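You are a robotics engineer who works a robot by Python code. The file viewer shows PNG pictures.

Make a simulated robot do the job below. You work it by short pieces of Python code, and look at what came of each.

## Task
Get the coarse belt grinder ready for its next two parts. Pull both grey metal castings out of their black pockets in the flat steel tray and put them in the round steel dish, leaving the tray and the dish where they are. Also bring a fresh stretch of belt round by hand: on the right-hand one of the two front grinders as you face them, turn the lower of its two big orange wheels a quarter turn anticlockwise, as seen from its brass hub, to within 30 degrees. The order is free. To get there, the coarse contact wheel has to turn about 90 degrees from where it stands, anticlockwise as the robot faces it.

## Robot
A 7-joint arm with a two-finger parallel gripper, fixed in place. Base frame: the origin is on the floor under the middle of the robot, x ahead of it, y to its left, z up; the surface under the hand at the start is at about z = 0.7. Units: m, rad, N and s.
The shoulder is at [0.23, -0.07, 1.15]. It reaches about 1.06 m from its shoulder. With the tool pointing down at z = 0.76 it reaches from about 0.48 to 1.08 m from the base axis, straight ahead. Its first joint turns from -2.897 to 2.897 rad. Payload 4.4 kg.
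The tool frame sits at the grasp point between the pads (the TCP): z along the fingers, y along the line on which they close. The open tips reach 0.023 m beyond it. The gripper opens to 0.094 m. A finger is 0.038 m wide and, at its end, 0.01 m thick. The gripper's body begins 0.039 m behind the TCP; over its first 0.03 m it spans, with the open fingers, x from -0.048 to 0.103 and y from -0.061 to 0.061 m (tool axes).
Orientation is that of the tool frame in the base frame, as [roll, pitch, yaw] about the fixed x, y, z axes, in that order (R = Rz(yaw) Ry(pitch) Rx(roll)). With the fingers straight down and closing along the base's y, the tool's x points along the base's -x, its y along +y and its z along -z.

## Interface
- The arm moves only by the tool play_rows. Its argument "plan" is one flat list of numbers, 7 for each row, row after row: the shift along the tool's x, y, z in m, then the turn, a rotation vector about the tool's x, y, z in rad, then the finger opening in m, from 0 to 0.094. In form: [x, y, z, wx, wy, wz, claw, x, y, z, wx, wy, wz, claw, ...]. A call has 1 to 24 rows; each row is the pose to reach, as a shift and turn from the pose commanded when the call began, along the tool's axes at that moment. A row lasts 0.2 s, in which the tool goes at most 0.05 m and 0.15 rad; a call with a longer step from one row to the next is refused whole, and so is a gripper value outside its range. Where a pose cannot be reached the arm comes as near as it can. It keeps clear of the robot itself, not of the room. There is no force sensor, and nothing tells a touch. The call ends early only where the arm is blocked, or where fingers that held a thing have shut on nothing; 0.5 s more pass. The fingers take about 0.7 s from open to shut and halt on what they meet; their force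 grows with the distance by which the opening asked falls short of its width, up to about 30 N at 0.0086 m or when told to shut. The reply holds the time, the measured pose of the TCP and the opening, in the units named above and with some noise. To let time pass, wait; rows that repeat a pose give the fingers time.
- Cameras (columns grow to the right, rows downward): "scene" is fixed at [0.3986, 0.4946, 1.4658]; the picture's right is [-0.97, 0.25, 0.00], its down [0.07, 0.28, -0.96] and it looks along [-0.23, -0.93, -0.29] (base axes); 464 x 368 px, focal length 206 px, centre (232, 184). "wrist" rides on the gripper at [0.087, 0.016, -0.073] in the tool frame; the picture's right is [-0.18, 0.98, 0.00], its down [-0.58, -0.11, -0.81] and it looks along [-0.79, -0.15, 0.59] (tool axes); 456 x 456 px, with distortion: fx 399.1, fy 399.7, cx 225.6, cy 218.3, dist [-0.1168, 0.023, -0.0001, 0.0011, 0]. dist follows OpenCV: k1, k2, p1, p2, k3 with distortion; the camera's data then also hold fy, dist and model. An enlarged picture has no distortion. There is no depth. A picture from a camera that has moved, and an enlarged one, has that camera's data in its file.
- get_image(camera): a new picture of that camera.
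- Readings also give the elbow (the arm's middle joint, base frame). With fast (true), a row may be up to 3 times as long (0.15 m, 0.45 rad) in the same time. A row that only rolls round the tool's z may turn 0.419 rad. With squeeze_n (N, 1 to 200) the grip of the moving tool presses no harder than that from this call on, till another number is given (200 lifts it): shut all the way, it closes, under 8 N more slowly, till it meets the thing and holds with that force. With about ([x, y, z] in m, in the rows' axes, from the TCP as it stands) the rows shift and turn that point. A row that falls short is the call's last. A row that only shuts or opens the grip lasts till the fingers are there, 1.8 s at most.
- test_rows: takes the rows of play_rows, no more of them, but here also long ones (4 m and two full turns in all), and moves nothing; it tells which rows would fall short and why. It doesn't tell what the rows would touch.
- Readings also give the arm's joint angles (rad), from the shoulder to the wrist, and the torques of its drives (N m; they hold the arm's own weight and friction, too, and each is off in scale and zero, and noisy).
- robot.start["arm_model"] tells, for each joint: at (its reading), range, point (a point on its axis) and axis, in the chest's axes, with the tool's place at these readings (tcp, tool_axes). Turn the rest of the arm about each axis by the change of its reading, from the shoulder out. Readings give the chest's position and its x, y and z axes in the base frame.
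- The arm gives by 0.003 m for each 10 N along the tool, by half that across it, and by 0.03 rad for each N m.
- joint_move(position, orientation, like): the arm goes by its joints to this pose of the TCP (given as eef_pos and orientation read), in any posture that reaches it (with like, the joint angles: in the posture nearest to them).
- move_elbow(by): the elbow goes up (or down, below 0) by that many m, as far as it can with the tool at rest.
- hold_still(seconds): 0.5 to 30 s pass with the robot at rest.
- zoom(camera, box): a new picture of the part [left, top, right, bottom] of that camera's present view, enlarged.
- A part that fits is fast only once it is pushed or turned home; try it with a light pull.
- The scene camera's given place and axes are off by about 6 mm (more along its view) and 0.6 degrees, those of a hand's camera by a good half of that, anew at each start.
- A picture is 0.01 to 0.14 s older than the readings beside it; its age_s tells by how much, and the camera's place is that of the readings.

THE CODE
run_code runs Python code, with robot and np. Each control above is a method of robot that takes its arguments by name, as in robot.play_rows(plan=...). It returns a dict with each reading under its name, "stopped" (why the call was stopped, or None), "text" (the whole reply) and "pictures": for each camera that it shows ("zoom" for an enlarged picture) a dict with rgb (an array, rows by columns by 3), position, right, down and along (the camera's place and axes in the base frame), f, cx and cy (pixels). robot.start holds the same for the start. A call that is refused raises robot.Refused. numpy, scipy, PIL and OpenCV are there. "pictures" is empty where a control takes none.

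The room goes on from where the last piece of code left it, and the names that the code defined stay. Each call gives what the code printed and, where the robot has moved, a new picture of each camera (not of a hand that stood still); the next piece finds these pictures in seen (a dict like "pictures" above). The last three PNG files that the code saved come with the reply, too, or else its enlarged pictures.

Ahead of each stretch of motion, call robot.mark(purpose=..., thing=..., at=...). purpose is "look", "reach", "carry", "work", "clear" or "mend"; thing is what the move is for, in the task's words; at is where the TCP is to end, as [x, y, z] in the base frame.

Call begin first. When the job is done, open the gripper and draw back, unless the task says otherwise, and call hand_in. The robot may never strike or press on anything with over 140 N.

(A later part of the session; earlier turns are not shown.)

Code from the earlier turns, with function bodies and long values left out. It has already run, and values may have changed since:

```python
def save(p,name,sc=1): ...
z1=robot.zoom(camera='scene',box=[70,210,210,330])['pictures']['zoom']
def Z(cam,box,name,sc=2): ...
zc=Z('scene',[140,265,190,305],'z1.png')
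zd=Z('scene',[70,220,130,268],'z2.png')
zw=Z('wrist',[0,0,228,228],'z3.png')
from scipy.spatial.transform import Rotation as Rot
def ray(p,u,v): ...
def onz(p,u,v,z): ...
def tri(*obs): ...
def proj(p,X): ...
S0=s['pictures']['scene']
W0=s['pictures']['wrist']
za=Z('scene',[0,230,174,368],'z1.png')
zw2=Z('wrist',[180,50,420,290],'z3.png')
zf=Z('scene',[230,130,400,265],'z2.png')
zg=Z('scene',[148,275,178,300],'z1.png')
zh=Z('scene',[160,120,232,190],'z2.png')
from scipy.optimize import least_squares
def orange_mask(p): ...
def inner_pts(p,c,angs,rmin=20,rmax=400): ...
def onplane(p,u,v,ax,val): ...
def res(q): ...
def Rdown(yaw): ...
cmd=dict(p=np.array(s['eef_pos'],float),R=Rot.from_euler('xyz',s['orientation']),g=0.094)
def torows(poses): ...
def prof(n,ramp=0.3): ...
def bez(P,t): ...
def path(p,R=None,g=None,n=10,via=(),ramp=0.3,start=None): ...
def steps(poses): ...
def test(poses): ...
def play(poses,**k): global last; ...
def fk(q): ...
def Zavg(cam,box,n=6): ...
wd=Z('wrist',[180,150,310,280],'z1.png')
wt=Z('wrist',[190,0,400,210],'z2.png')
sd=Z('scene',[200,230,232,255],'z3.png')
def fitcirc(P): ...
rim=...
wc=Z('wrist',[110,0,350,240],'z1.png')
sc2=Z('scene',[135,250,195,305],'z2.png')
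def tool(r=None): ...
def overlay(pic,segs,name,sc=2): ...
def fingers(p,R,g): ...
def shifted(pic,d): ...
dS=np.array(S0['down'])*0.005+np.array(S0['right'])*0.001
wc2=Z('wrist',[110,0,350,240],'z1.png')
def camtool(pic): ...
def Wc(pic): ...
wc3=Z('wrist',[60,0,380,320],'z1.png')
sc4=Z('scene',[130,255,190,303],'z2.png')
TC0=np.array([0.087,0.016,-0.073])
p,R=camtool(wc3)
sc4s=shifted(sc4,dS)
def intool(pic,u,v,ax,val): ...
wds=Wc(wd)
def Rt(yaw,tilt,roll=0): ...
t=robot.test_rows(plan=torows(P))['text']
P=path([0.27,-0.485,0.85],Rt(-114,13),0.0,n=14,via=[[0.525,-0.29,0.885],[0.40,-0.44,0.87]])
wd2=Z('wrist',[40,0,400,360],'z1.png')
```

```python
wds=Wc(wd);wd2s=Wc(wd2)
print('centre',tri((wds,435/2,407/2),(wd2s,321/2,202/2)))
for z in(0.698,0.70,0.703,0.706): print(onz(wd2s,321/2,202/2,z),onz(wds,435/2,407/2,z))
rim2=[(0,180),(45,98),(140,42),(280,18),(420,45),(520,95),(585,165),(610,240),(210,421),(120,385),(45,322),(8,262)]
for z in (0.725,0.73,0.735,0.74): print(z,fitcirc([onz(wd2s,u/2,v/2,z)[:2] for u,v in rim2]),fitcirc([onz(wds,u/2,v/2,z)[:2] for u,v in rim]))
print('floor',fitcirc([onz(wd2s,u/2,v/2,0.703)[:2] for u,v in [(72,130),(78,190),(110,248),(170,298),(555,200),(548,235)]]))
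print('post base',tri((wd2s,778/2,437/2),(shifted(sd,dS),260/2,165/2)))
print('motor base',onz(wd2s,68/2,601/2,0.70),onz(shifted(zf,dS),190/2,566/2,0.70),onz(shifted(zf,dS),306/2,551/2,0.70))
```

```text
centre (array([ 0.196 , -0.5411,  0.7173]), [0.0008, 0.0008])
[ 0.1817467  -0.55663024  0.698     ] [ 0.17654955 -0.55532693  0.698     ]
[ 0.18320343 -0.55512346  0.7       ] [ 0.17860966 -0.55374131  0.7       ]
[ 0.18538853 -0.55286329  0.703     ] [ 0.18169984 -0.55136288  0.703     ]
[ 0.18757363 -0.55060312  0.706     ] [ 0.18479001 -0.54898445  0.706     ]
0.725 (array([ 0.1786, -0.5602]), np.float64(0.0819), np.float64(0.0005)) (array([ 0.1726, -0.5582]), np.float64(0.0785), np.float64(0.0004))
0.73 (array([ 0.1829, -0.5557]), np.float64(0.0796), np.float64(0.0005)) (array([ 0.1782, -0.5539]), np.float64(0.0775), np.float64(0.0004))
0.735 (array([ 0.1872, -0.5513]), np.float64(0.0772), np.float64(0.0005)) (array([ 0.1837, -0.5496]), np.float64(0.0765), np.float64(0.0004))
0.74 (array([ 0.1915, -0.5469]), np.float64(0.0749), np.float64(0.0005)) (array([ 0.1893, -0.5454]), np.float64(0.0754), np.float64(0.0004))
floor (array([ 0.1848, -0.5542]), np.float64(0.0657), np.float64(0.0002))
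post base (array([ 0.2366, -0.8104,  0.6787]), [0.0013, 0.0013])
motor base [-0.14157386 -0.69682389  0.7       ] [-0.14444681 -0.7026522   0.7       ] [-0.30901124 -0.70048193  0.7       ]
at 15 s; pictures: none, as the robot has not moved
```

```python
def iswrist(pic): return np.linalg.norm(np.array(pic['position'])-S0['position'])>0.02
def corr(pic,c):
    q=dict(pic);Rc=np.stack([pic['right'],pic['down'],pic['along']],1)
    d=c[6:12] if iswrist(pic) else c[:6]
    q['position']=np.array(pic['position'])+Rc@d[:3]
    Rn=Rc@Rot.from_rotvec(d[3:]).as_matrix()
    q['right'],q['down'],q['along']=Rn.T
    return q
M={'trayc':[(z1,146,441),(zw,791,414),(za,470,277)],'post':[(zd,592,170),(zw,436,556)],'blk':[(z1,252,372),(zw,749,346)],
'b1':[(zd,567,593),(zw,525,412)],'b2':[(zd,651,610),(zw,533,361)],'b3':[(zd,772,517),(zw,435,335)],'hubA':[(zd,379,656),(zw2,328,206)],
'h1':[(wt,250,67),(zc,633,292)],'h2':[(wt,275,258),(zc,760,181)],'h3':[(wt,296,417),(zc,881,77)],'h0':[(wc3,455,62),(sc4,440,605)],
's1':[(wc,482,308),(zg,302,392),(wc2,385,682)],'s2':[(wc,539,622),(zg,547,187)],
'e1':[(wc,175,233),(zg,491,624)],'e2':[(wc,805,120),(zg,150,421),(wc2,786,427)],'e3':[(wc,281,531),(zg,728,408)],
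'k1':[(wc,442,343),(wc2,342,717)],'k2':[(wc,528,327),(wc2,443,701)],
'dish':[(wd,435,407),(wd2,321,202)],'pb':[(wd2,778,437),(sd,260,165)],'pbolt':[(wd2,818,470),(sd,199,88)]}
FT=[(wc,52,431,[0.0175,-0.0257,0.0225]),(wc,686,328,[0.0175,0.0257,0.0225]),(wc,190,712,[-0.0175,-0.0257,0.0225])]
def solveBA(M):
    keys=list(M)
    X0=np.array([tri(*[(p,u/2,v/2) for p,u,v in M[k]])[0] for k in keys])
    sig=np.array([.005,.005,.009,.008,.008,.008,.003,.003,.004,.005,.005,.005])
    def f(x):
        c=x[:12];X=x[12:].reshape(-1,3);r=list(c/sig)
        def e(p,u,v,P,extra=0.0006):
            q=corr(p,c);o,d=ray(q,u/2,v/2);w=P-o;L=w@d;w=w-L*d
            sg=np.hypot(extra,L*1.0/p['f']);return list(w/sg)
        for k,P in zip(keys,X):
            for p,u,v in M[k]: r+=e(p,u,v,P)
        for p,u,v,t in FT:
            pp,R=camtool(p);r+=e(p,u,v,pp+R.apply(t),0.001)
        pp,R=camtool(wc);r+=e(sc2,266,438,pp+R.apply([0.0175,0.0257,0.0225]),0.0015)
        pp,R=camtool(W0);r+=e(zh,259,193,pp+R.apply([0,0.054,0.023]),0.002)
        return np.array(r)
    r=least_squares(f,np.r_[np.zeros(12),X0.ravel()],loss='soft_l1')
    print('cal',r.x[:12].round(4),'rms',np.std(r.fun).round(2))
    return r.x[:12],dict(zip(keys,r.x[12:].reshape(-1,3)))
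CAL,PTS=solveBA(M)
for k,v in PTS.items(): print(k,v.round(4),tri(*[(corr(p,CAL),u/2,v_/2) for p,u,v_ in M[k]])[1])
K=lambda p:corr(p,CAL)
for z in (0.725,0.73,0.735,0.74):
    c,r_,_=fitcirc([onz(K(wd2),u/2,v/2,z)[:2] for u,v in rim2])
    print(z,c,r_,fitcirc([onz(K(wd),u/2,v/2,z)[:2] for u,v in rim]),[round(np.linalg.norm(onz(K(sd),u/2,v/2,z)[:2]-c),4) for u,v in[(358,438),(470,365),(595,333)]])
for z in(0.70,0.703,0.706): print(onz(K(wd2),321/2,202/2,z))
```

```text
cal [ 0.0004 -0.0003  0.0003 -0.0057 -0.0006  0.0014  0.003   0.001  -0.0022
  0.0017  0.0027  0.0006] rms 0.32
trayc [ 0.8821 -0.4815  0.7074] [0.0003, 0.0005, 0.0003]
post [ 0.8137 -0.6573  0.8805] [0.0004, 0.0004]
blk [ 0.7988 -0.4837  0.7553] [0.0006, 0.0006]
b1 [ 0.8446 -0.6441  0.7158] [0.0001, 0.0001]
b2 [ 0.8113 -0.6254  0.7159] [0.0004, 0.0004]
b3 [ 0.7832 -0.6766  0.7151] [0.0002, 0.0002]
hubA [ 0.7593 -0.3104  0.925 ] [0.0, 0.0]
h1 [ 0.469  -0.3456  0.7401] [0.0005, 0.0005]
h2 [ 0.4364 -0.3784  0.7404] [0.0002, 0.0002]
h3 [ 0.4033 -0.4117  0.7402] [0.0002, 0.0002]
h0 [ 0.5348 -0.2799  0.74  ] [0.0007, 0.0007]
s1 [ 0.5338 -0.2775  0.7764] [0.0007, 0.0003, 0.0005]
s2 [ 0.5013 -0.3105  0.7766] [0.0003, 0.0003]
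e1 [ 0.5084 -0.253   0.7519] [0.0003, 0.0003]
e2 [ 0.5599 -0.3018  0.754 ] [0.0006, 0.0002, 0.0008]
e3 [ 0.4762 -0.2854  0.7524] [0.0003, 0.0003]
k1 [ 0.5268 -0.2775  0.7751] [0.0003, 0.0003]
k2 [ 0.5334 -0.2837  0.7749] [0.0005, 0.0005]
dish [ 0.1927 -0.5447  0.7133] [0.0003, 0.0003]
pb [ 0.2422 -0.788   0.6903] [0.0001, 0.0001]
pbolt [ 0.255  -0.7958  0.7085] [0.0005, 0.0005]
0.725 [ 0.1782 -0.5605] 0.0824 (array([ 0.173 , -0.5595]), np.float64(0.0786), np.float64(0.0005)) [np.float64(0.0865), np.float64(0.0859), np.float64(0.083)]
0.73 [ 0.1824 -0.556 ] 0.0801 (array([ 0.1786, -0.5552]), np.float64(0.0776), np.float64(0.0005)) [np.float64(0.0821), np.float64(0.0818), np.float64(0.0796)]
0.735 [ 0.1867 -0.5516] 0.0778 (array([ 0.1841, -0.5509]), np.float64(0.0766), np.float64(0.0005)) [np.float64(0.0776), np.float64(0.0776), np.float64(0.0762)]
0.74 [ 0.1909 -0.5471] 0.0755 (array([ 0.1896, -0.5466]), np.float64(0.0756), np.float64(0.0005)) [np.float64(0.0733), np.float64(0.0735), np.float64(0.0729)]
[ 0.18292769 -0.55526576  0.7       ]
[ 0.18509645 -0.55300645  0.703     ]
[ 0.1872652  -0.55074713  0.706     ]
at 15 s; pictures: none, as the robot has not moved
```

```python
D=np.array([0.187,-0.551,0.706]);YD=-100
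fd=np.array([np.cos(np.radians(YD)),np.sin(np.radians(YD)),0]);ld=np.cross([0,0,1],fd)
RD=Rt(YD,35)
T1=D+0.046*fd+0.010*ld-RD.apply([0.005,0.003,0.067]);print(T1)
P=path(T1,RD,0.0,n=11,via=[T1+[0.01,0.01,0.075],T1+[0,0,0.03]],ramp=0.4)
t=robot.test_rows(plan=torows(P))['text'];print(steps(P),t)
if 'every row is in reach' in t:
    robot.mark(purpose='carry',thing='first grey metal casting to the round steel dish',at=list(T1))
    play(P)
    wd3=Z('wrist',[40,0,400,360],'z1.png')
```

```text
[ 0.19186785 -0.56370444  0.76375107]
(np.float64(0.0251180146090693), 0.0684586969103126) every row is in reach
time_s: 17.7
eef_pos: [0.1911, -0.5635, 0.7695]
orientation: [-3.141, 0.612, 1.394]
opening: 0.008
joint angles: [0.932, 1.333, -0.7, 2.25, -0.325, -0.904, 1.063]
joint torques: [0.32, -24.13, -7.45, -1.87, 0.37, 0.16, 0.07]
elbow: [0.4826, -0.4556, 1.2275]
joints allow a turn about the tool's z of: [4.189, -5.061]
chest position: [0.2322, -0.0012, 1.1505]
chest axes: [[1.0, 0.0001, -0.001], [-0.0001, 1.0, 0.0007], [0.001, -0.0007, 1.0]]
err [-0.0008  0.0002  0.0057] [-0.001   0.0007 -0.0026] stopped None
at 18 s; pictures: scene, wrist, z1.png
```

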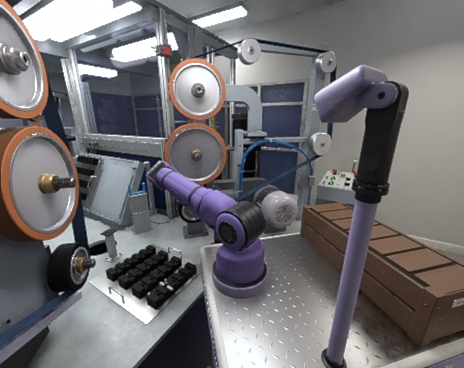

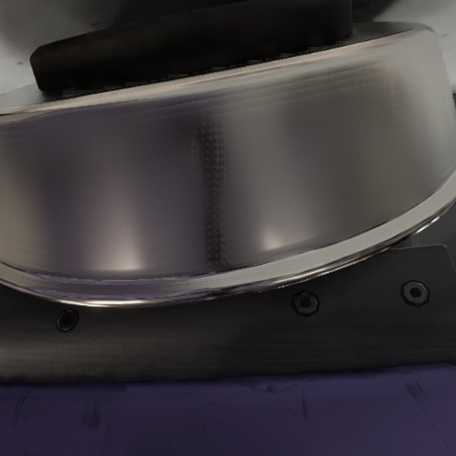

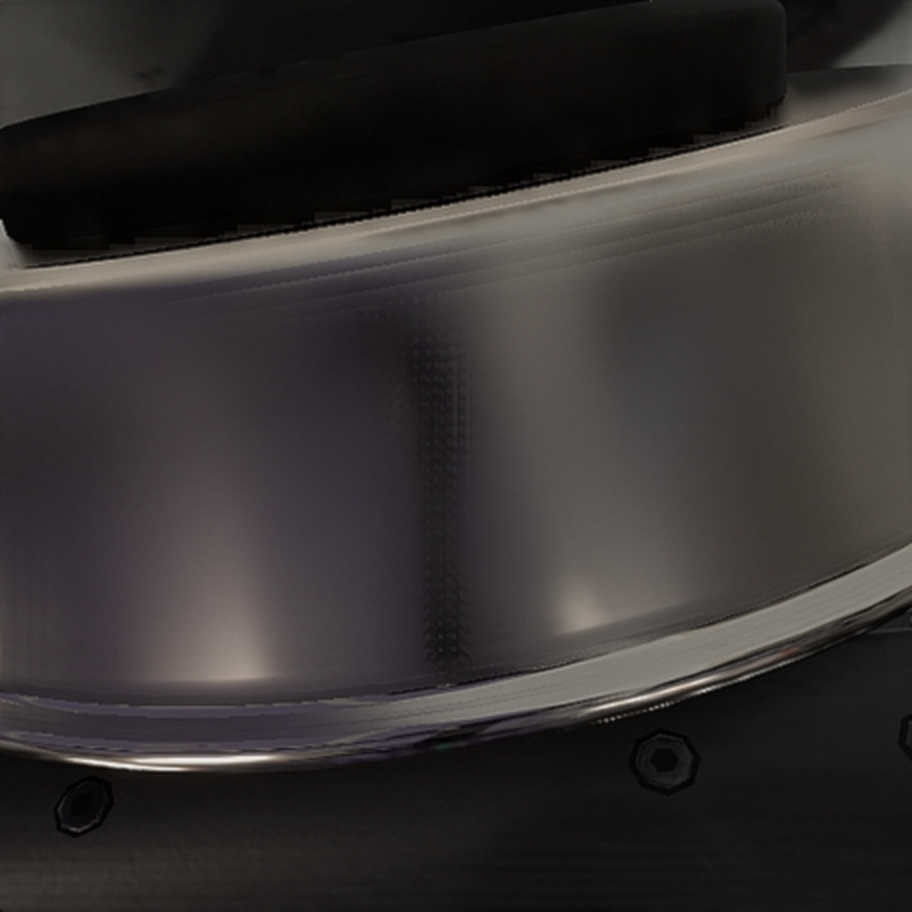

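```python
wf=Zavg('wrist',[0,0,456,456],4)
def bright(p,name,g=0.5,sc=2):
    q=dict(p);q['rgb']=255*(np.asarray(p['rgb'],float)/255)**g;save(q,name,sc)
bright(wf,'z1.png')
sd2=Z('scene',[195,222,240,258],'z2.png')
print(camtool(wf)[0],K(wf)['position'])
```

```text
[ 0.19125083 -0.56208564  0.77038106] [ 0.2306467  -0.45245291  0.78133968]
at 18 s; pictures: z1.png, z2.png
```

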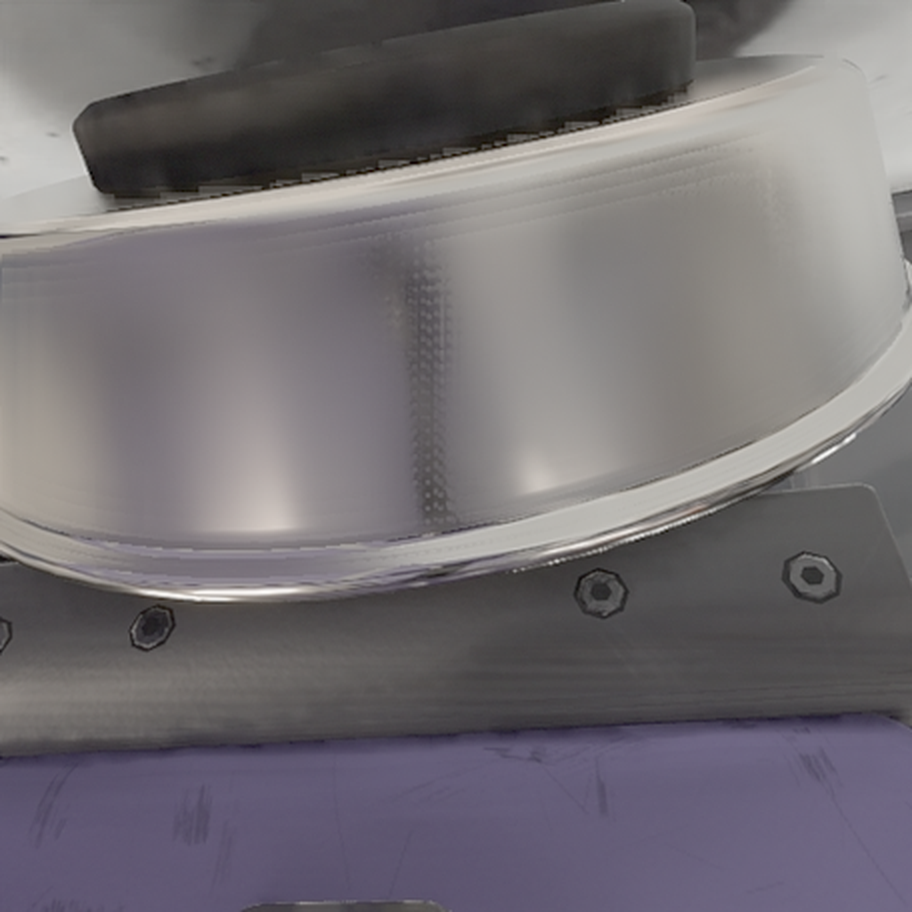

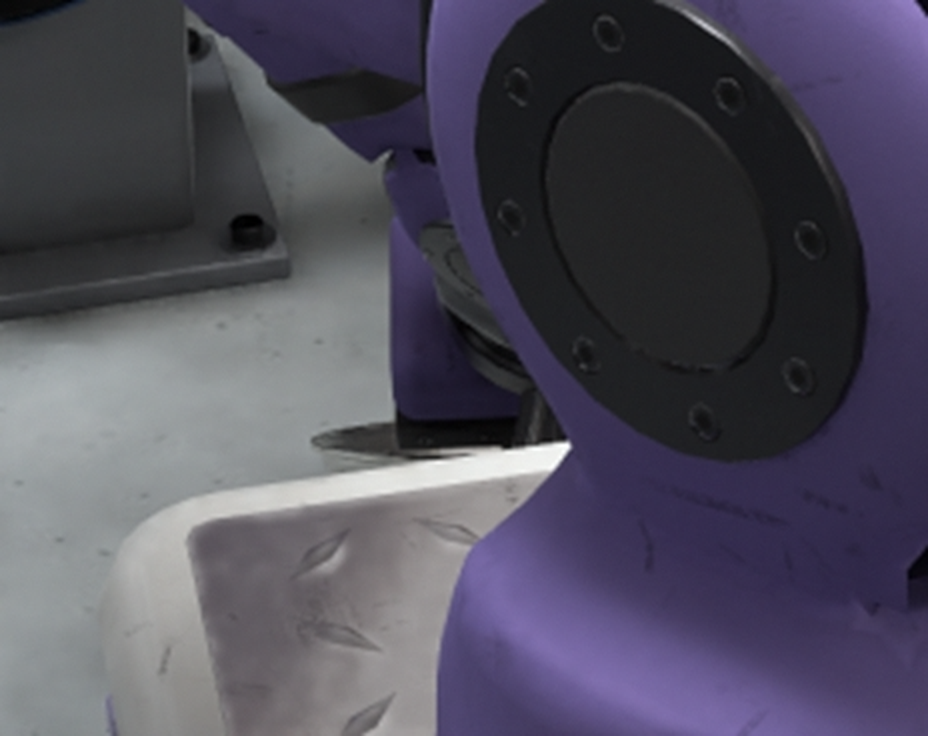

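```python
rimobs=[(K(wf),[(0,556),(60,578),(140,596),(240,604),(360,598),(480,582),(600,554),(720,513),(820,466),(880,424),(910,394)]),(K(sd2),[(311,441),(335,429),(390,421),(340,452),(420,455)])]
def frame(x):
    return np.array(x[:3]),Rot.from_rotvec([x[3],x[4],0])
th=np.linspace(0,2*np.pi,1500)
def circ(x,r,h):
    c,R=frame(x);return c+R.apply(np.c_[r*np.cos(th),r*np.sin(th),np.full_like(th,h)])
def dist(p,uv,C):
    P=proj(p,C);return [np.min(np.linalg.norm(P-np.array(a)/2,axis=1)) for a in uv]
def f(x): return np.concatenate([dist(p,uv,circ(x,0.0765,0)) for p,uv in rimobs])
r=least_squares(f,[0.185,-0.58,0.76,0.5,0],x_scale=[.01,.01,.01,.1,.1],diff_step=1e-3);print(r.x,r.fun.round(1));XD=r.x
def g(y): return np.r_[dist(K(wf),[(74,125),(90,105),(690,10),(675,0),(400,35)],circ(XD,y[0],y[1])),dist(K(wf),[(95,188),(692,85),(400,158)],circ(XD,y[0],y[2])),dist(K(wf),[(850,60),(450,168),(0,238),(760,56)],circ(XD,y[3],y[4]))]
r=least_squares(g,[0.045,-0.045,-0.035,0.065,-0.033],diff_step=1e-3);print(r.x,r.fun.round(1));y=r.x
for rr,h in[(y[0],y[1]),(y[3],y[4]),(0.0765,0)]:
    C=circ(XD,rr,h);print(C[C[:,2].argmin()],C[C[:,2].argmax()],C.mean(0))
overlay(K(wf),[circ(XD,0.0765,0),circ(XD,y[0],y[1]),circ(XD,y[0],y[2]),circ(XD,y[3],y[4])],'z1.png')
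```

```text
[ 0.188849   -0.57815838  0.75849012  0.46316145 -0.0407263 ] [1.9 2.6 2.1 0.7 0.7 2.1 2.7 2.8 2.6 1.  0.9 2.2 3.9 6.1 0.5 0.5]
[ 0.05619553 -0.04318658 -0.03369035  0.06552034 -0.03226033] [4.2 3.1 1.9 5.  0.7 6.  0.9 2.4 0.2 0.5 1.7 2.2]
[ 0.18606889 -0.60889918  0.69469128] [ 0.19490408 -0.50882836  0.74508479] [ 0.19058258 -0.55886929  0.7198895 ]
[ 0.184897   -0.6220812   0.70027662] [ 0.19519825 -0.50540512  0.75903219] [ 0.19015966 -0.5637496   0.72965611]
[ 0.1827554  -0.64626545  0.72418933] [ 0.1947829  -0.51003722  0.79279094] [ 0.18889996 -0.57815885  0.75849212]
at 18 s; pictures: z1.png
```

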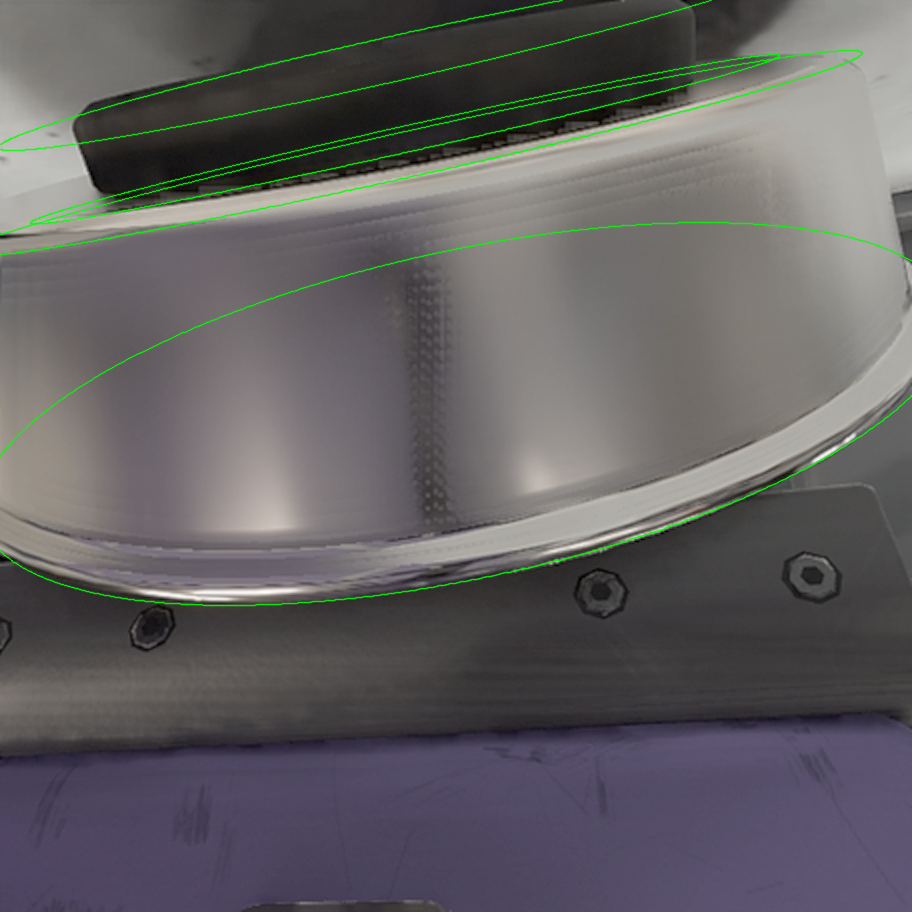

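```python
T=cmd['p']+[0,0.002,0.022]
robot.mark(purpose='mend',thing='let the round steel dish settle back on its foot',at=list(T))
play(path(T,None,0.0,n=9,ramp=0.2))
wd4=Z('wrist',[0,0,456,456],'z1.png');bright(wd4,'z1.png',0.7)
sd3=Z('scene',[195,222,240,258],'z2.png')
```

```text
time_s: 19.8
eef_pos: [0.1927, -0.562, 0.7871]
orientation: [3.141, 0.608, 1.392]
opening: 0.0078
joint angles: [0.925, 1.299, -0.719, 2.276, -0.36, -0.899, 1.072]
joint torques: [0.92, -28.81, -10.85, -0.1, 0.73, -0.18, 0.12]
elbow: [0.4818, -0.4513, 1.2473]
joints allow a turn about the tool's z of: [4.189, -5.061]
chest position: [0.2323, -0.0018, 1.1505]
chest axes: [[1.0, 0.0, -0.001], [0.0, 1.0, 0.0011], [0.001, -0.0011, 1.0]]
err [ 0.0008 -0.0003  0.0013] [ 0.0027 -0.001  -0.0039] stopped None
at 20 s; pictures: scene, wrist, z1.png, z2.png
```

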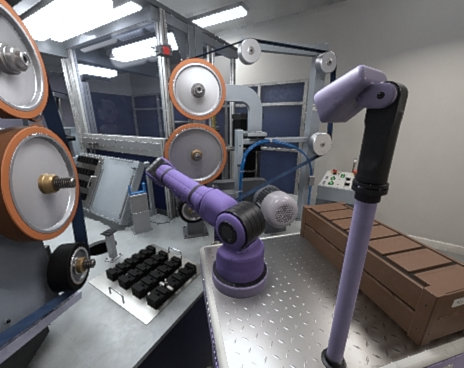

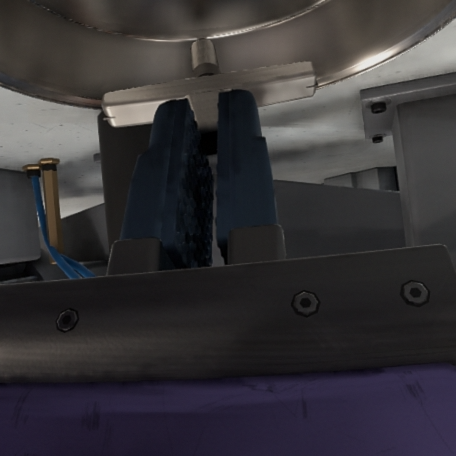

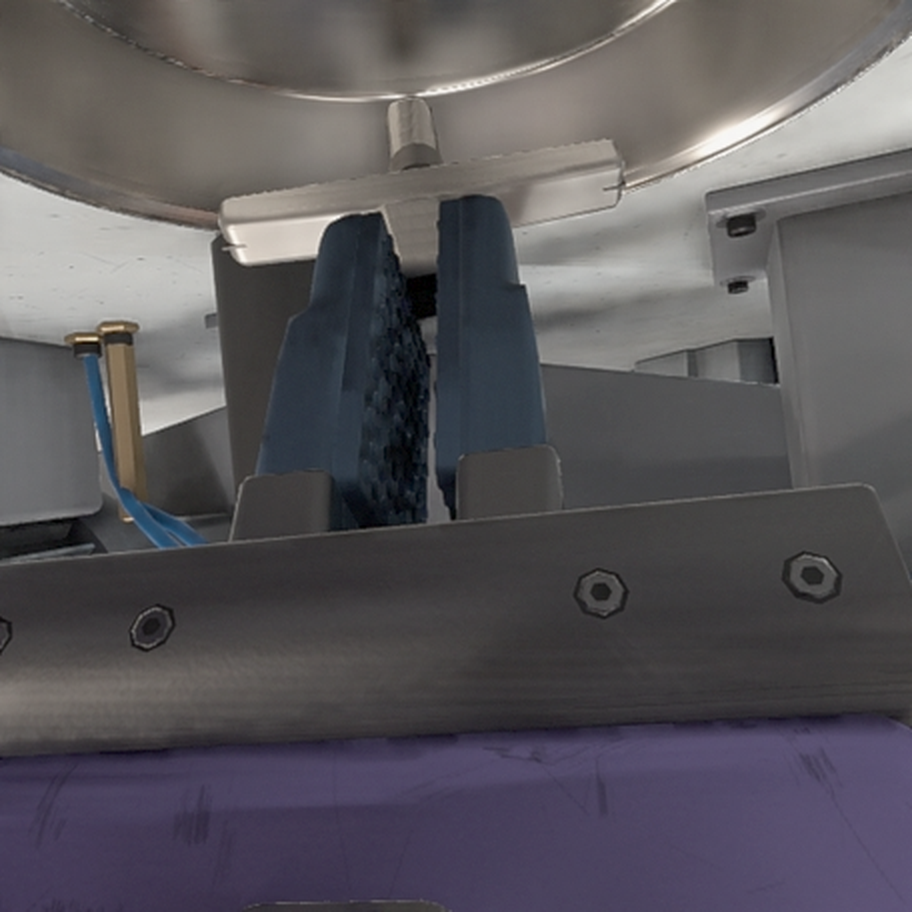

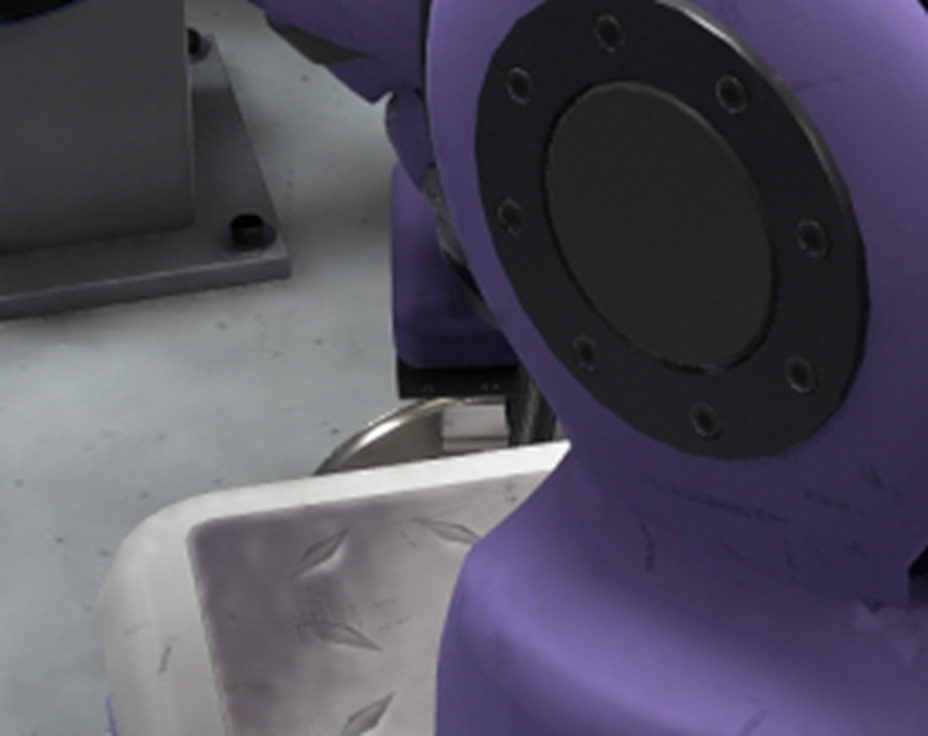

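```python
k=K(wd4);p,R=camtool(wd4)
def intool(pic,u,v,ax,val):
    p,R=camtool(pic);o,d=ray(K(pic),u/2,v/2);o=R.inv().apply(o-p);d=R.inv().apply(d);return (o+d*(val-o[ax])/d[ax])
def barpose(pic,a,b,L=0.0715):
    p,R=camtool(pic);o,d1=ray(K(pic),a[0]/2,a[1]/2);_,d2=ray(K(pic),b[0]/2,b[1]/2)
    o=R.inv().apply(o-p);d1=R.inv().apply(d1);d2=R.inv().apply(d2)
    t=np.linalg.lstsq(np.c_[-d1,d2],[0,L,0],rcond=None)[0];return o+t[0]*d1,o+t[1]*d2
print('before',barpose(wd2,(206,361),(712,317)))
a,b=barpose(wd4,(245,246),(603,190));print(a,b,p+R.apply((a+b)/2))
m=(a+b)/2
for x in np.arange(-0.045,0.0,0.005):
    q=intool(wd4,410,99,0,x);print('peg',q.round(4),np.linalg.norm(q-m).round(4),(p+R.apply(q)).round(4))
for x in np.arange(-0.02,0.005,0.004):
    q=intool(wd4,425,303,0,x);print('nub',q.round(4),np.linalg.norm(q-m).round(4))
rim4=[(0,172),(80,201),(150,219),(212,229),(630,193),(720,162),(800,125),(870,82),(910,50)]
fl4=[(65,0),(150,51),(250,85),(350,98),(450,91),(550,63),(620,31),(668,0)]
for z in(0.74,0.745,0.75): print(z,fitcirc([onz(k,u/2,v/2,z)[:2] for u,v in rim4]))
for z in(0.706,0.71,0.714,0.718): print(z,fitcirc([onz(k,u/2,v/2,z)[:2] for u,v in fl4]),fitcirc([onz(K(wd2),u/2,v/2,z)[:2] for u,v in [(72,130),(78,190),(110,248),(170,298),(555,200),(548,235)]]))
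```

```text
before (array([ 0.00225915, -0.03514534,  0.0292178 ]), array([-0.00060596,  0.03615539,  0.02676841]))
[-0.00032837 -0.03917914  0.04401544] [-0.00011954  0.03231992  0.04416924] [ 0.18213762 -0.58504942  0.75011967]
peg [-0.045  -0.0195  0.1726] 0.137 [ 0.1469 -0.6908  0.6705]
peg [-0.04   -0.0181  0.1633] 0.1265 [ 0.15   -0.6818  0.6752]
peg [-0.035  -0.0166  0.1539] 0.116 [ 0.1531 -0.6728  0.68  ]
peg [-0.03   -0.0151  0.1446] 0.1055 [ 0.1562 -0.6637  0.6848]
peg [-0.025  -0.0137  0.1353] 0.095 [ 0.1593 -0.6547  0.6896]
peg [-0.02   -0.0122  0.1259] 0.0846 [ 0.1624 -0.6456  0.6944]
peg [-0.015  -0.0108  0.1166] 0.0743 [ 0.1655 -0.6366  0.6992]
peg [-0.01   -0.0093  0.1073] 0.0642 [ 0.1686 -0.6275  0.704 ]
peg [-0.005  -0.0078  0.0979] 0.0542 [ 0.1717 -0.6185  0.7087]
nub [-0.02   -0.0061  0.0417] 0.0201
nub [-0.016  -0.0052  0.0373] 0.0173
nub [-0.012  -0.0042  0.033 ] 0.0162
nub [-0.008  -0.0033  0.0287] 0.0173
nub [-0.004  -0.0023  0.0243] 0.0202
nub [ 0.     -0.0014  0.02  ] 0.0242
nub [ 0.004  -0.0005  0.0156] 0.0289
0.74 (array([ 0.1984, -0.5534]), np.float64(0.0778), np.float64(0.0004))
0.745 (array([ 0.2011, -0.5445]), np.float64(0.0711), np.float64(0.0004))
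0.75 (array([ 0.2038, -0.5355]), np.float64(0.0643), np.float64(0.0004))
0.706 (array([ 0.1934, -0.5612]), np.float64(0.0652), np.float64(0.0001)) (array([ 0.1868, -0.552 ]), np.float64(0.0652), np.float64(0.0003))
0.71 (array([ 0.195 , -0.5563]), np.float64(0.0624), np.float64(0.0001)) (array([ 0.1897, -0.549 ]), np.float64(0.0639), np.float64(0.0003))
0.714 (array([ 0.1966, -0.5515]), np.float64(0.0595), np.float64(0.0001)) (array([ 0.1926, -0.5459]), np.float64(0.0625), np.float64(0.0002))
0.718 (array([ 0.1981, -0.5467]), np.float64(0.0567), np.float64(0.0001)) (array([ 0.1955, -0.5429]), np.float64(0.0612), np.float64(0.0002))
at 20 s; pictures: none, as the robot has not moved
```

```python
D=np.array([0.1985,-0.550,0.712])
T=cmd['p']+[0.005,0.008,-0.004]
robot.mark(purpose='carry',thing='first grey metal casting to the round steel dish',at=list(T))
play(path(T,None,0.0,n=3))
robot.mark(purpose='clear',thing='first grey metal casting in the dish',at=[0.26,-0.485,0.85])
P=[(T,cmd['R'],0.034)]+path([0.26,-0.485,0.85],Rt(-114,8),0.05,n=8,via=[T+[0.005,0.02,0.045]],start=(T,cmd['R'],0.034))
play(P)
wd5=Z('wrist',[20,0,320,300],'z1.png')
sc5=Z('scene',[140,265,190,305],'z2.png')
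```

```text
time_s: 20.8
eef_pos: [0.1966, -0.5558, 0.7844]
orientation: [-3.141, 0.613, 1.394]
opening: 0.0078
joint angles: [0.909, 1.309, -0.71, 2.29, -0.328, -0.913, 1.063]
joint torques: [0.11, -27.76, -9.15, 1.41, 0.21, -0.06, 0.19]
elbow: [0.491, -0.4494, 1.239]
joints allow a turn about the tool's z of: [4.189, -5.061]
chest position: [0.2323, -0.0019, 1.1505]
chest axes: [[1.0, -0.0001, -0.001], [0.0001, 1.0, 0.0012], [0.001, -0.0012, 1.0]]
err [-0.0003 -0.0021  0.0026] [-0.002   0.0009 -0.0026] stopped None
time_s: 23.4
eef_pos: [0.2601, -0.4846, 0.8517]
orientation: [3.14, 0.144, 1.158]
opening: 0.0508
joint angles: [1.134, 0.855, -0.37, 2.37, -0.852, -0.258, 1.464]
joint torques: [0.47, -26.32, -4.0, -1.87, -0.09, 0.13, 0.18]
elbow: [0.3764, -0.4219, 1.4283]
joints allow a turn about the tool's z of: [4.014, -5.411]
chest position: [0.2322, -0.0018, 1.1505]
chest axes: [[1.0, 0.0, -0.001], [0.0, 1.0, 0.0011], [0.001, -0.0011, 1.0]]
err [0.0001 0.0004 0.0017] [-0.0046  0.0003  0.0063] stopped None
at 23 s; pictures: scene, wrist, z1.png, z2.png
```

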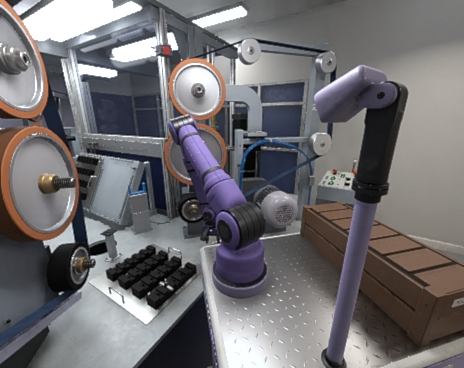

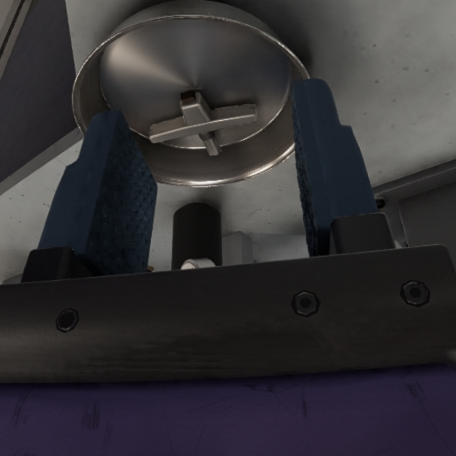

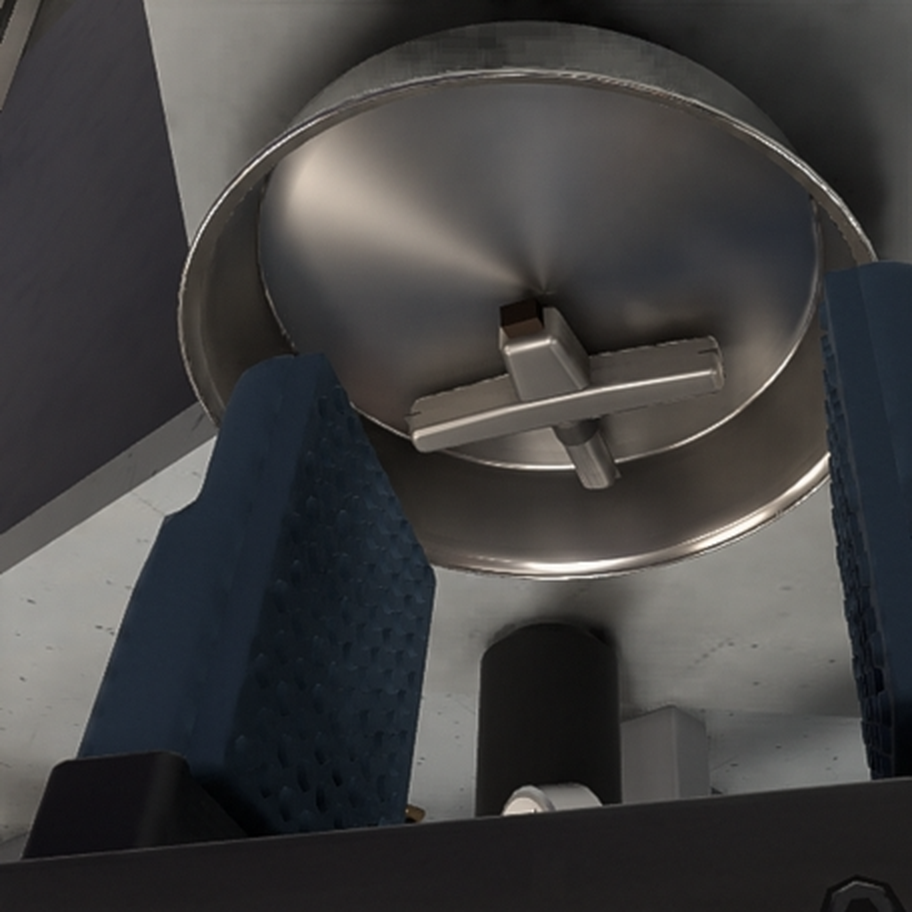

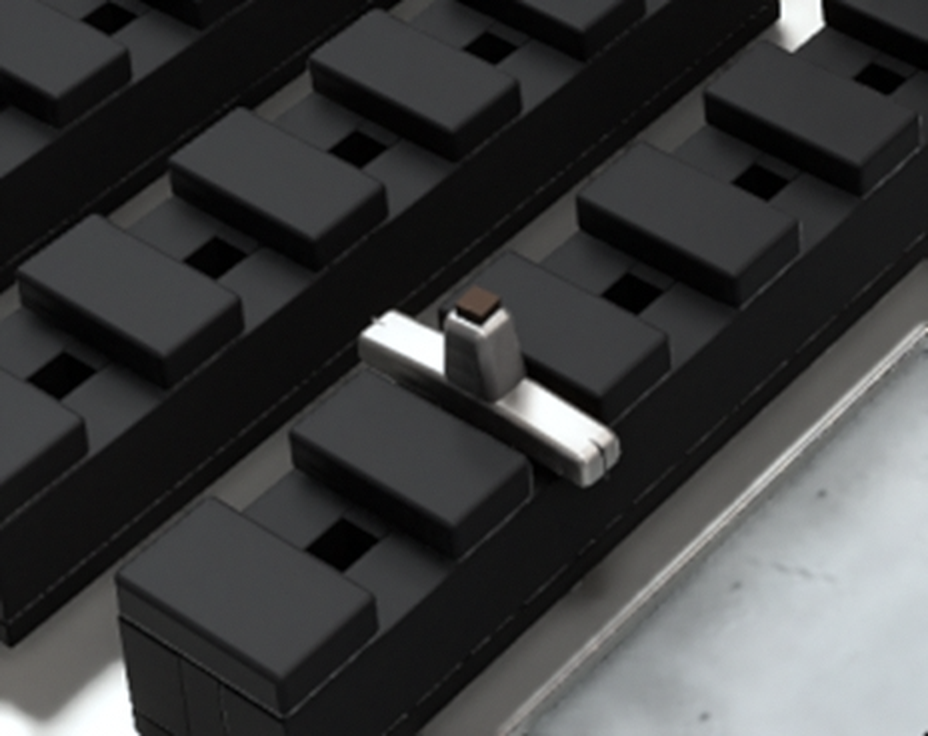

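```python
k=K(wd5)
rim5=[(177,305),(205,225),(280,137),(400,83),(520,68),(640,83),(760,133),(840,200),(874,258),(828,478),(750,535),(650,571),(560,580),(440,571),(217,425),(188,365)]
for z in(0.738,0.742,0.746): print(z,fitcirc([onz(k,u/2,v/2,z)[:2] for u,v in rim5]),fitcirc([onz(K(wd2),u/2,v/2,z)[:2] for u,v in rim2]),fitcirc([onz(K(wd4),u/2,v/2,z)[:2] for u,v in rim4]))
for z in(0.708,0.712,0.716): print(onz(k,544/2,293/2,z))
for uv in[(520,322),(415,435),(722,370),(598,486)]: print('casting',onz(k,uv[0]/2,uv[1]/2,0.723))
G2=np.array([0.5012,-0.3130,0.7755])
P=path(G2+[0,0,0.02],Rdown(-135),0.036,n=14,via=[[0.37,-0.44,0.88],G2+[0,0,0.13]])
t=robot.test_rows(plan=torows(P))['text'];print(steps(P),t)
if 'every row is in reach' in t:
    robot.mark(purpose='reach',thing='second grey metal casting',at=list(G2))
    play(P)
    wc5=Z('wrist',[110,0,350,240],'z1.png')
    sc6=Z('scene',[145,262,190,299],'z2.png')
```

```text
0.738 (array([ 0.1964, -0.5545]), np.float64(0.0762), np.float64(0.0007)) (array([ 0.1892, -0.5489]), np.float64(0.0764), np.float64(0.0004)) (array([ 0.1974, -0.5569]), np.float64(0.0805), np.float64(0.0005))
0.742 (array([ 0.1992, -0.5509]), np.float64(0.0744), np.float64(0.0007)) (array([ 0.1926, -0.5454]), np.float64(0.0746), np.float64(0.0004)) (array([ 0.1995, -0.5498]), np.float64(0.0751), np.float64(0.0004))
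0.746 (array([ 0.202 , -0.5474]), np.float64(0.0727), np.float64(0.0006)) (array([ 0.196 , -0.5418]), np.float64(0.0727), np.float64(0.0004)) (array([ 0.2017, -0.5427]), np.float64(0.0697), np.float64(0.0004))
[ 0.19657068 -0.5538653   0.708     ]
[ 0.19893369 -0.55087787  0.712     ]
[ 0.2012967  -0.54789043  0.716     ]
casting [ 0.19591579 -0.54622842  0.723     ]
casting [ 0.15050904 -0.56069467  0.723     ]
casting [ 0.22480408 -0.58581098  0.723     ]
casting [ 0.17539313 -0.60476343  0.723     ]
(np.float64(0.04101614787119697), 0.03995453178916281) every row is in reach
time_s: 26.7
eef_pos: [0.5001, -0.3135, 0.7944]
orientation: [3.141, 0.001, 0.789]
opening: 0.0359
joint angles: [0.653, 0.955, -0.087, 2.391, -0.339, -0.215, 1.981]
joint torques: [0.59, -27.9, -1.78, 0.89, 0.02, 0.14, 0.15]
elbow: [0.5497, -0.3159, 1.3884]
joints allow a turn about the tool's z of: [3.316, -6.283]
chest position: [0.2326, -0.0014, 1.1504]
chest axes: [[1.0, 0.0001, -0.0013], [-0.0001, 1.0, 0.0008], [0.0013, -0.0008, 1.0]]
err [-0.0011 -0.0005 -0.0011] [-0.0011  0.0003  0.0036] stopped None
at 27 s; pictures: scene, wrist, z1.png, z2.png
```

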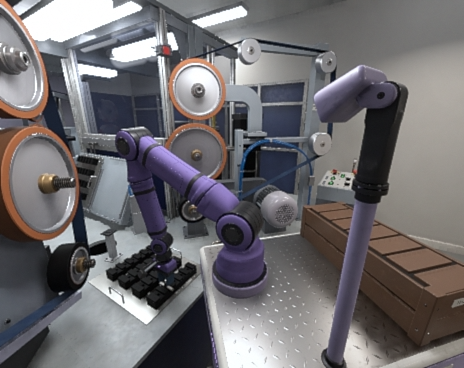

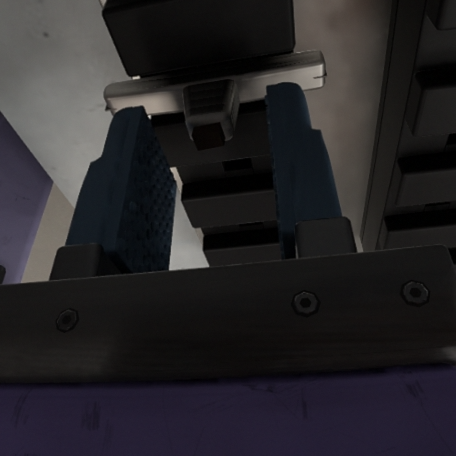

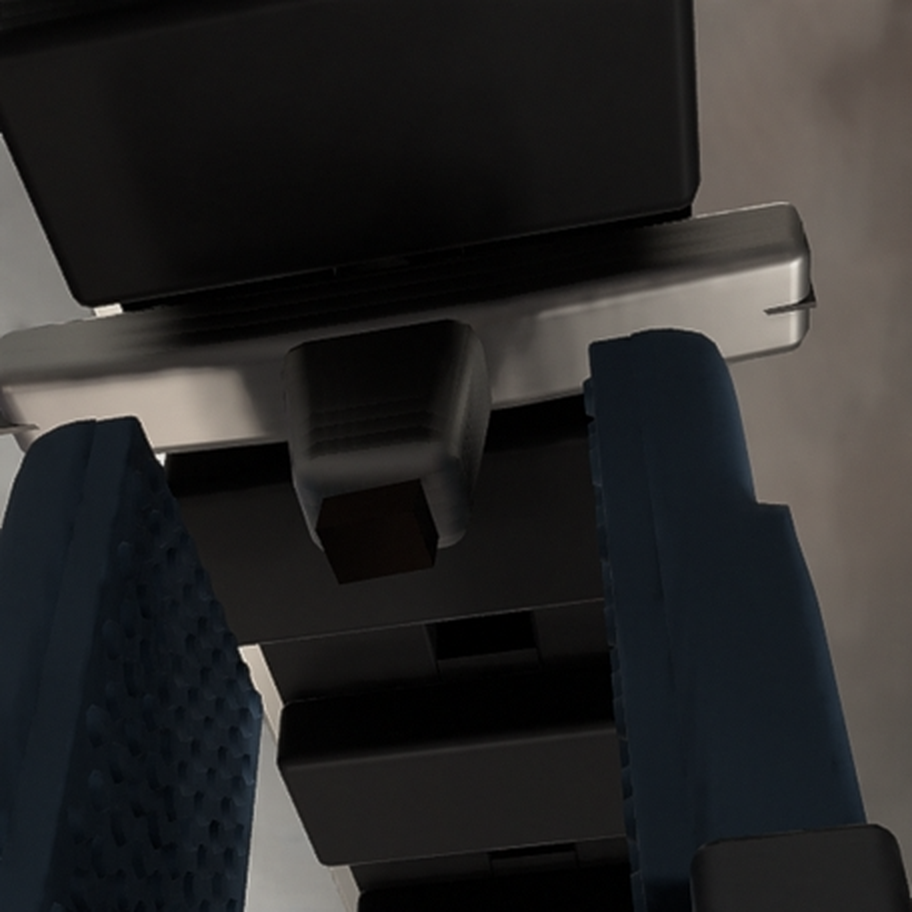

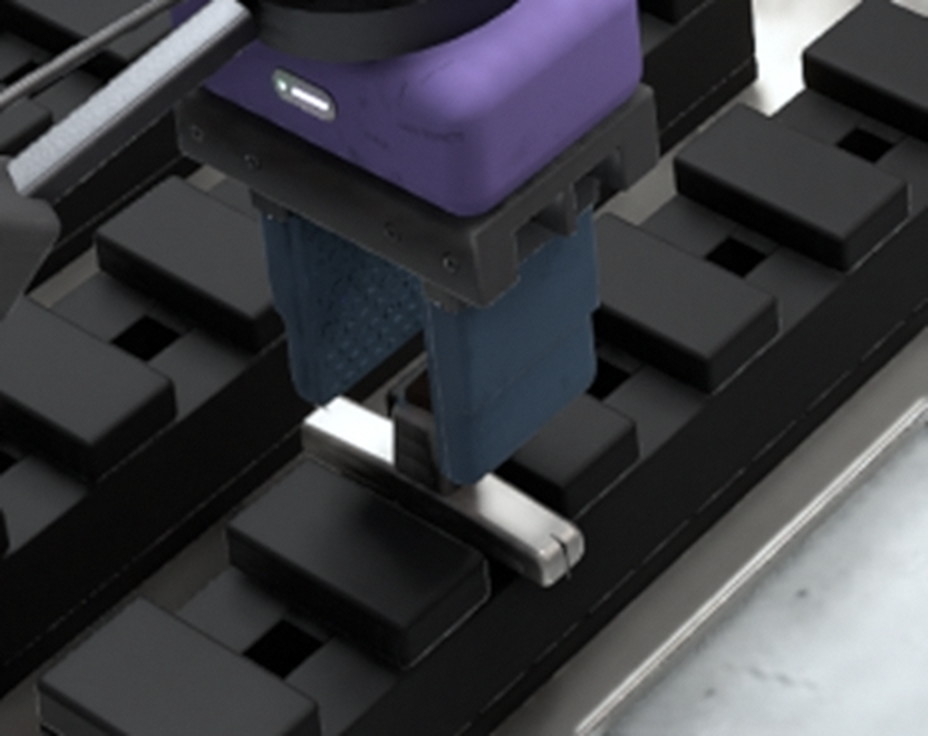

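```python
a,b=barpose(wc5,(38,427),(766,312));m=(a+b)/2;print(a,b,m)
assert abs(m[0])<0.005 and abs(m[1])<0.004 and 0.038<m[2]<0.05
G2=cmd['p']+cmd['R'].apply([m[0],m[1],0])+[0,0,-min(0.019,m[2]-0.0265)]
print(G2)
play(path(G2,None,0.027,n=3)+[(G2,cmd['R'],0.0)])
if 0.014<last['opening']<0.024:
    robot.mark(purpose='work',thing='pull second grey metal casting out of its pocket',at=list(G2+[0,0,0.06]))
    play(path(G2+[0,0,0.06],None,0.0,n=6,ramp=0.4));
wc6=Z('wrist',[60,0,380,320],'z1.png')
sc7=Z('scene',[135,255,195,303],'z2.png')
```

```text
[ 0.00394614 -0.03656874  0.04309199] [0.00407369 0.03493092 0.04318217] [ 0.00400991 -0.00081891  0.04313708]
[ 0.50345638 -0.30958551  0.77886292]
time_s: 28.1
eef_pos: [0.502, -0.3107, 0.7799]
orientation: [-3.137, -0.002, 0.79]
opening: 0.0177
joint angles: [0.639, 0.995, -0.087, 2.374, -0.321, -0.236, 1.981]
joint torques: [-0.23, -25.53, -2.2, 2.36, -0.08, 0.49, 0.11]
elbow: [0.5613, -0.3199, 1.3698]
joints allow a turn about the tool's z of: [3.316, -6.283]
chest position: [0.2326, -0.0015, 1.1504]
chest axes: [[1.0, 0.0, -0.0013], [0.0, 1.0, 0.0009], [0.0013, -0.0009, 1.0]]
err [-0.0015 -0.0011  0.001 ] [0.0047 0.0018 0.0046] stopped None
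time_s: 29.7
eef_pos: [0.5039, -0.3115, 0.84]
orientation: [-3.135, -0.002, 0.79]
opening: 0.0177
joint angles: [0.672, 0.834, -0.054, 2.431, -0.321, -0.126, 1.963]
joint torques: [0.39, -25.77, -0.92, -0.81, -0.1, 0.23, 0.12]
elbow: [0.5224, -0.3057, 1.4317]
joints allow a turn about the tool's z of: [2.793, -6.283]
chest position: [0.2325, -0.0015, 1.1504]
chest axes: [[1.0, 0.0, -0.0013], [0.0, 1.0, 0.0009], [0.0013, -0.0009, 1.0]]
err [ 0.0004 -0.0019  0.0011] [0.0061 0.0033 0.0046] stopped None
at 30 s; pictures: scene, wrist, z1.png, z2.png
```

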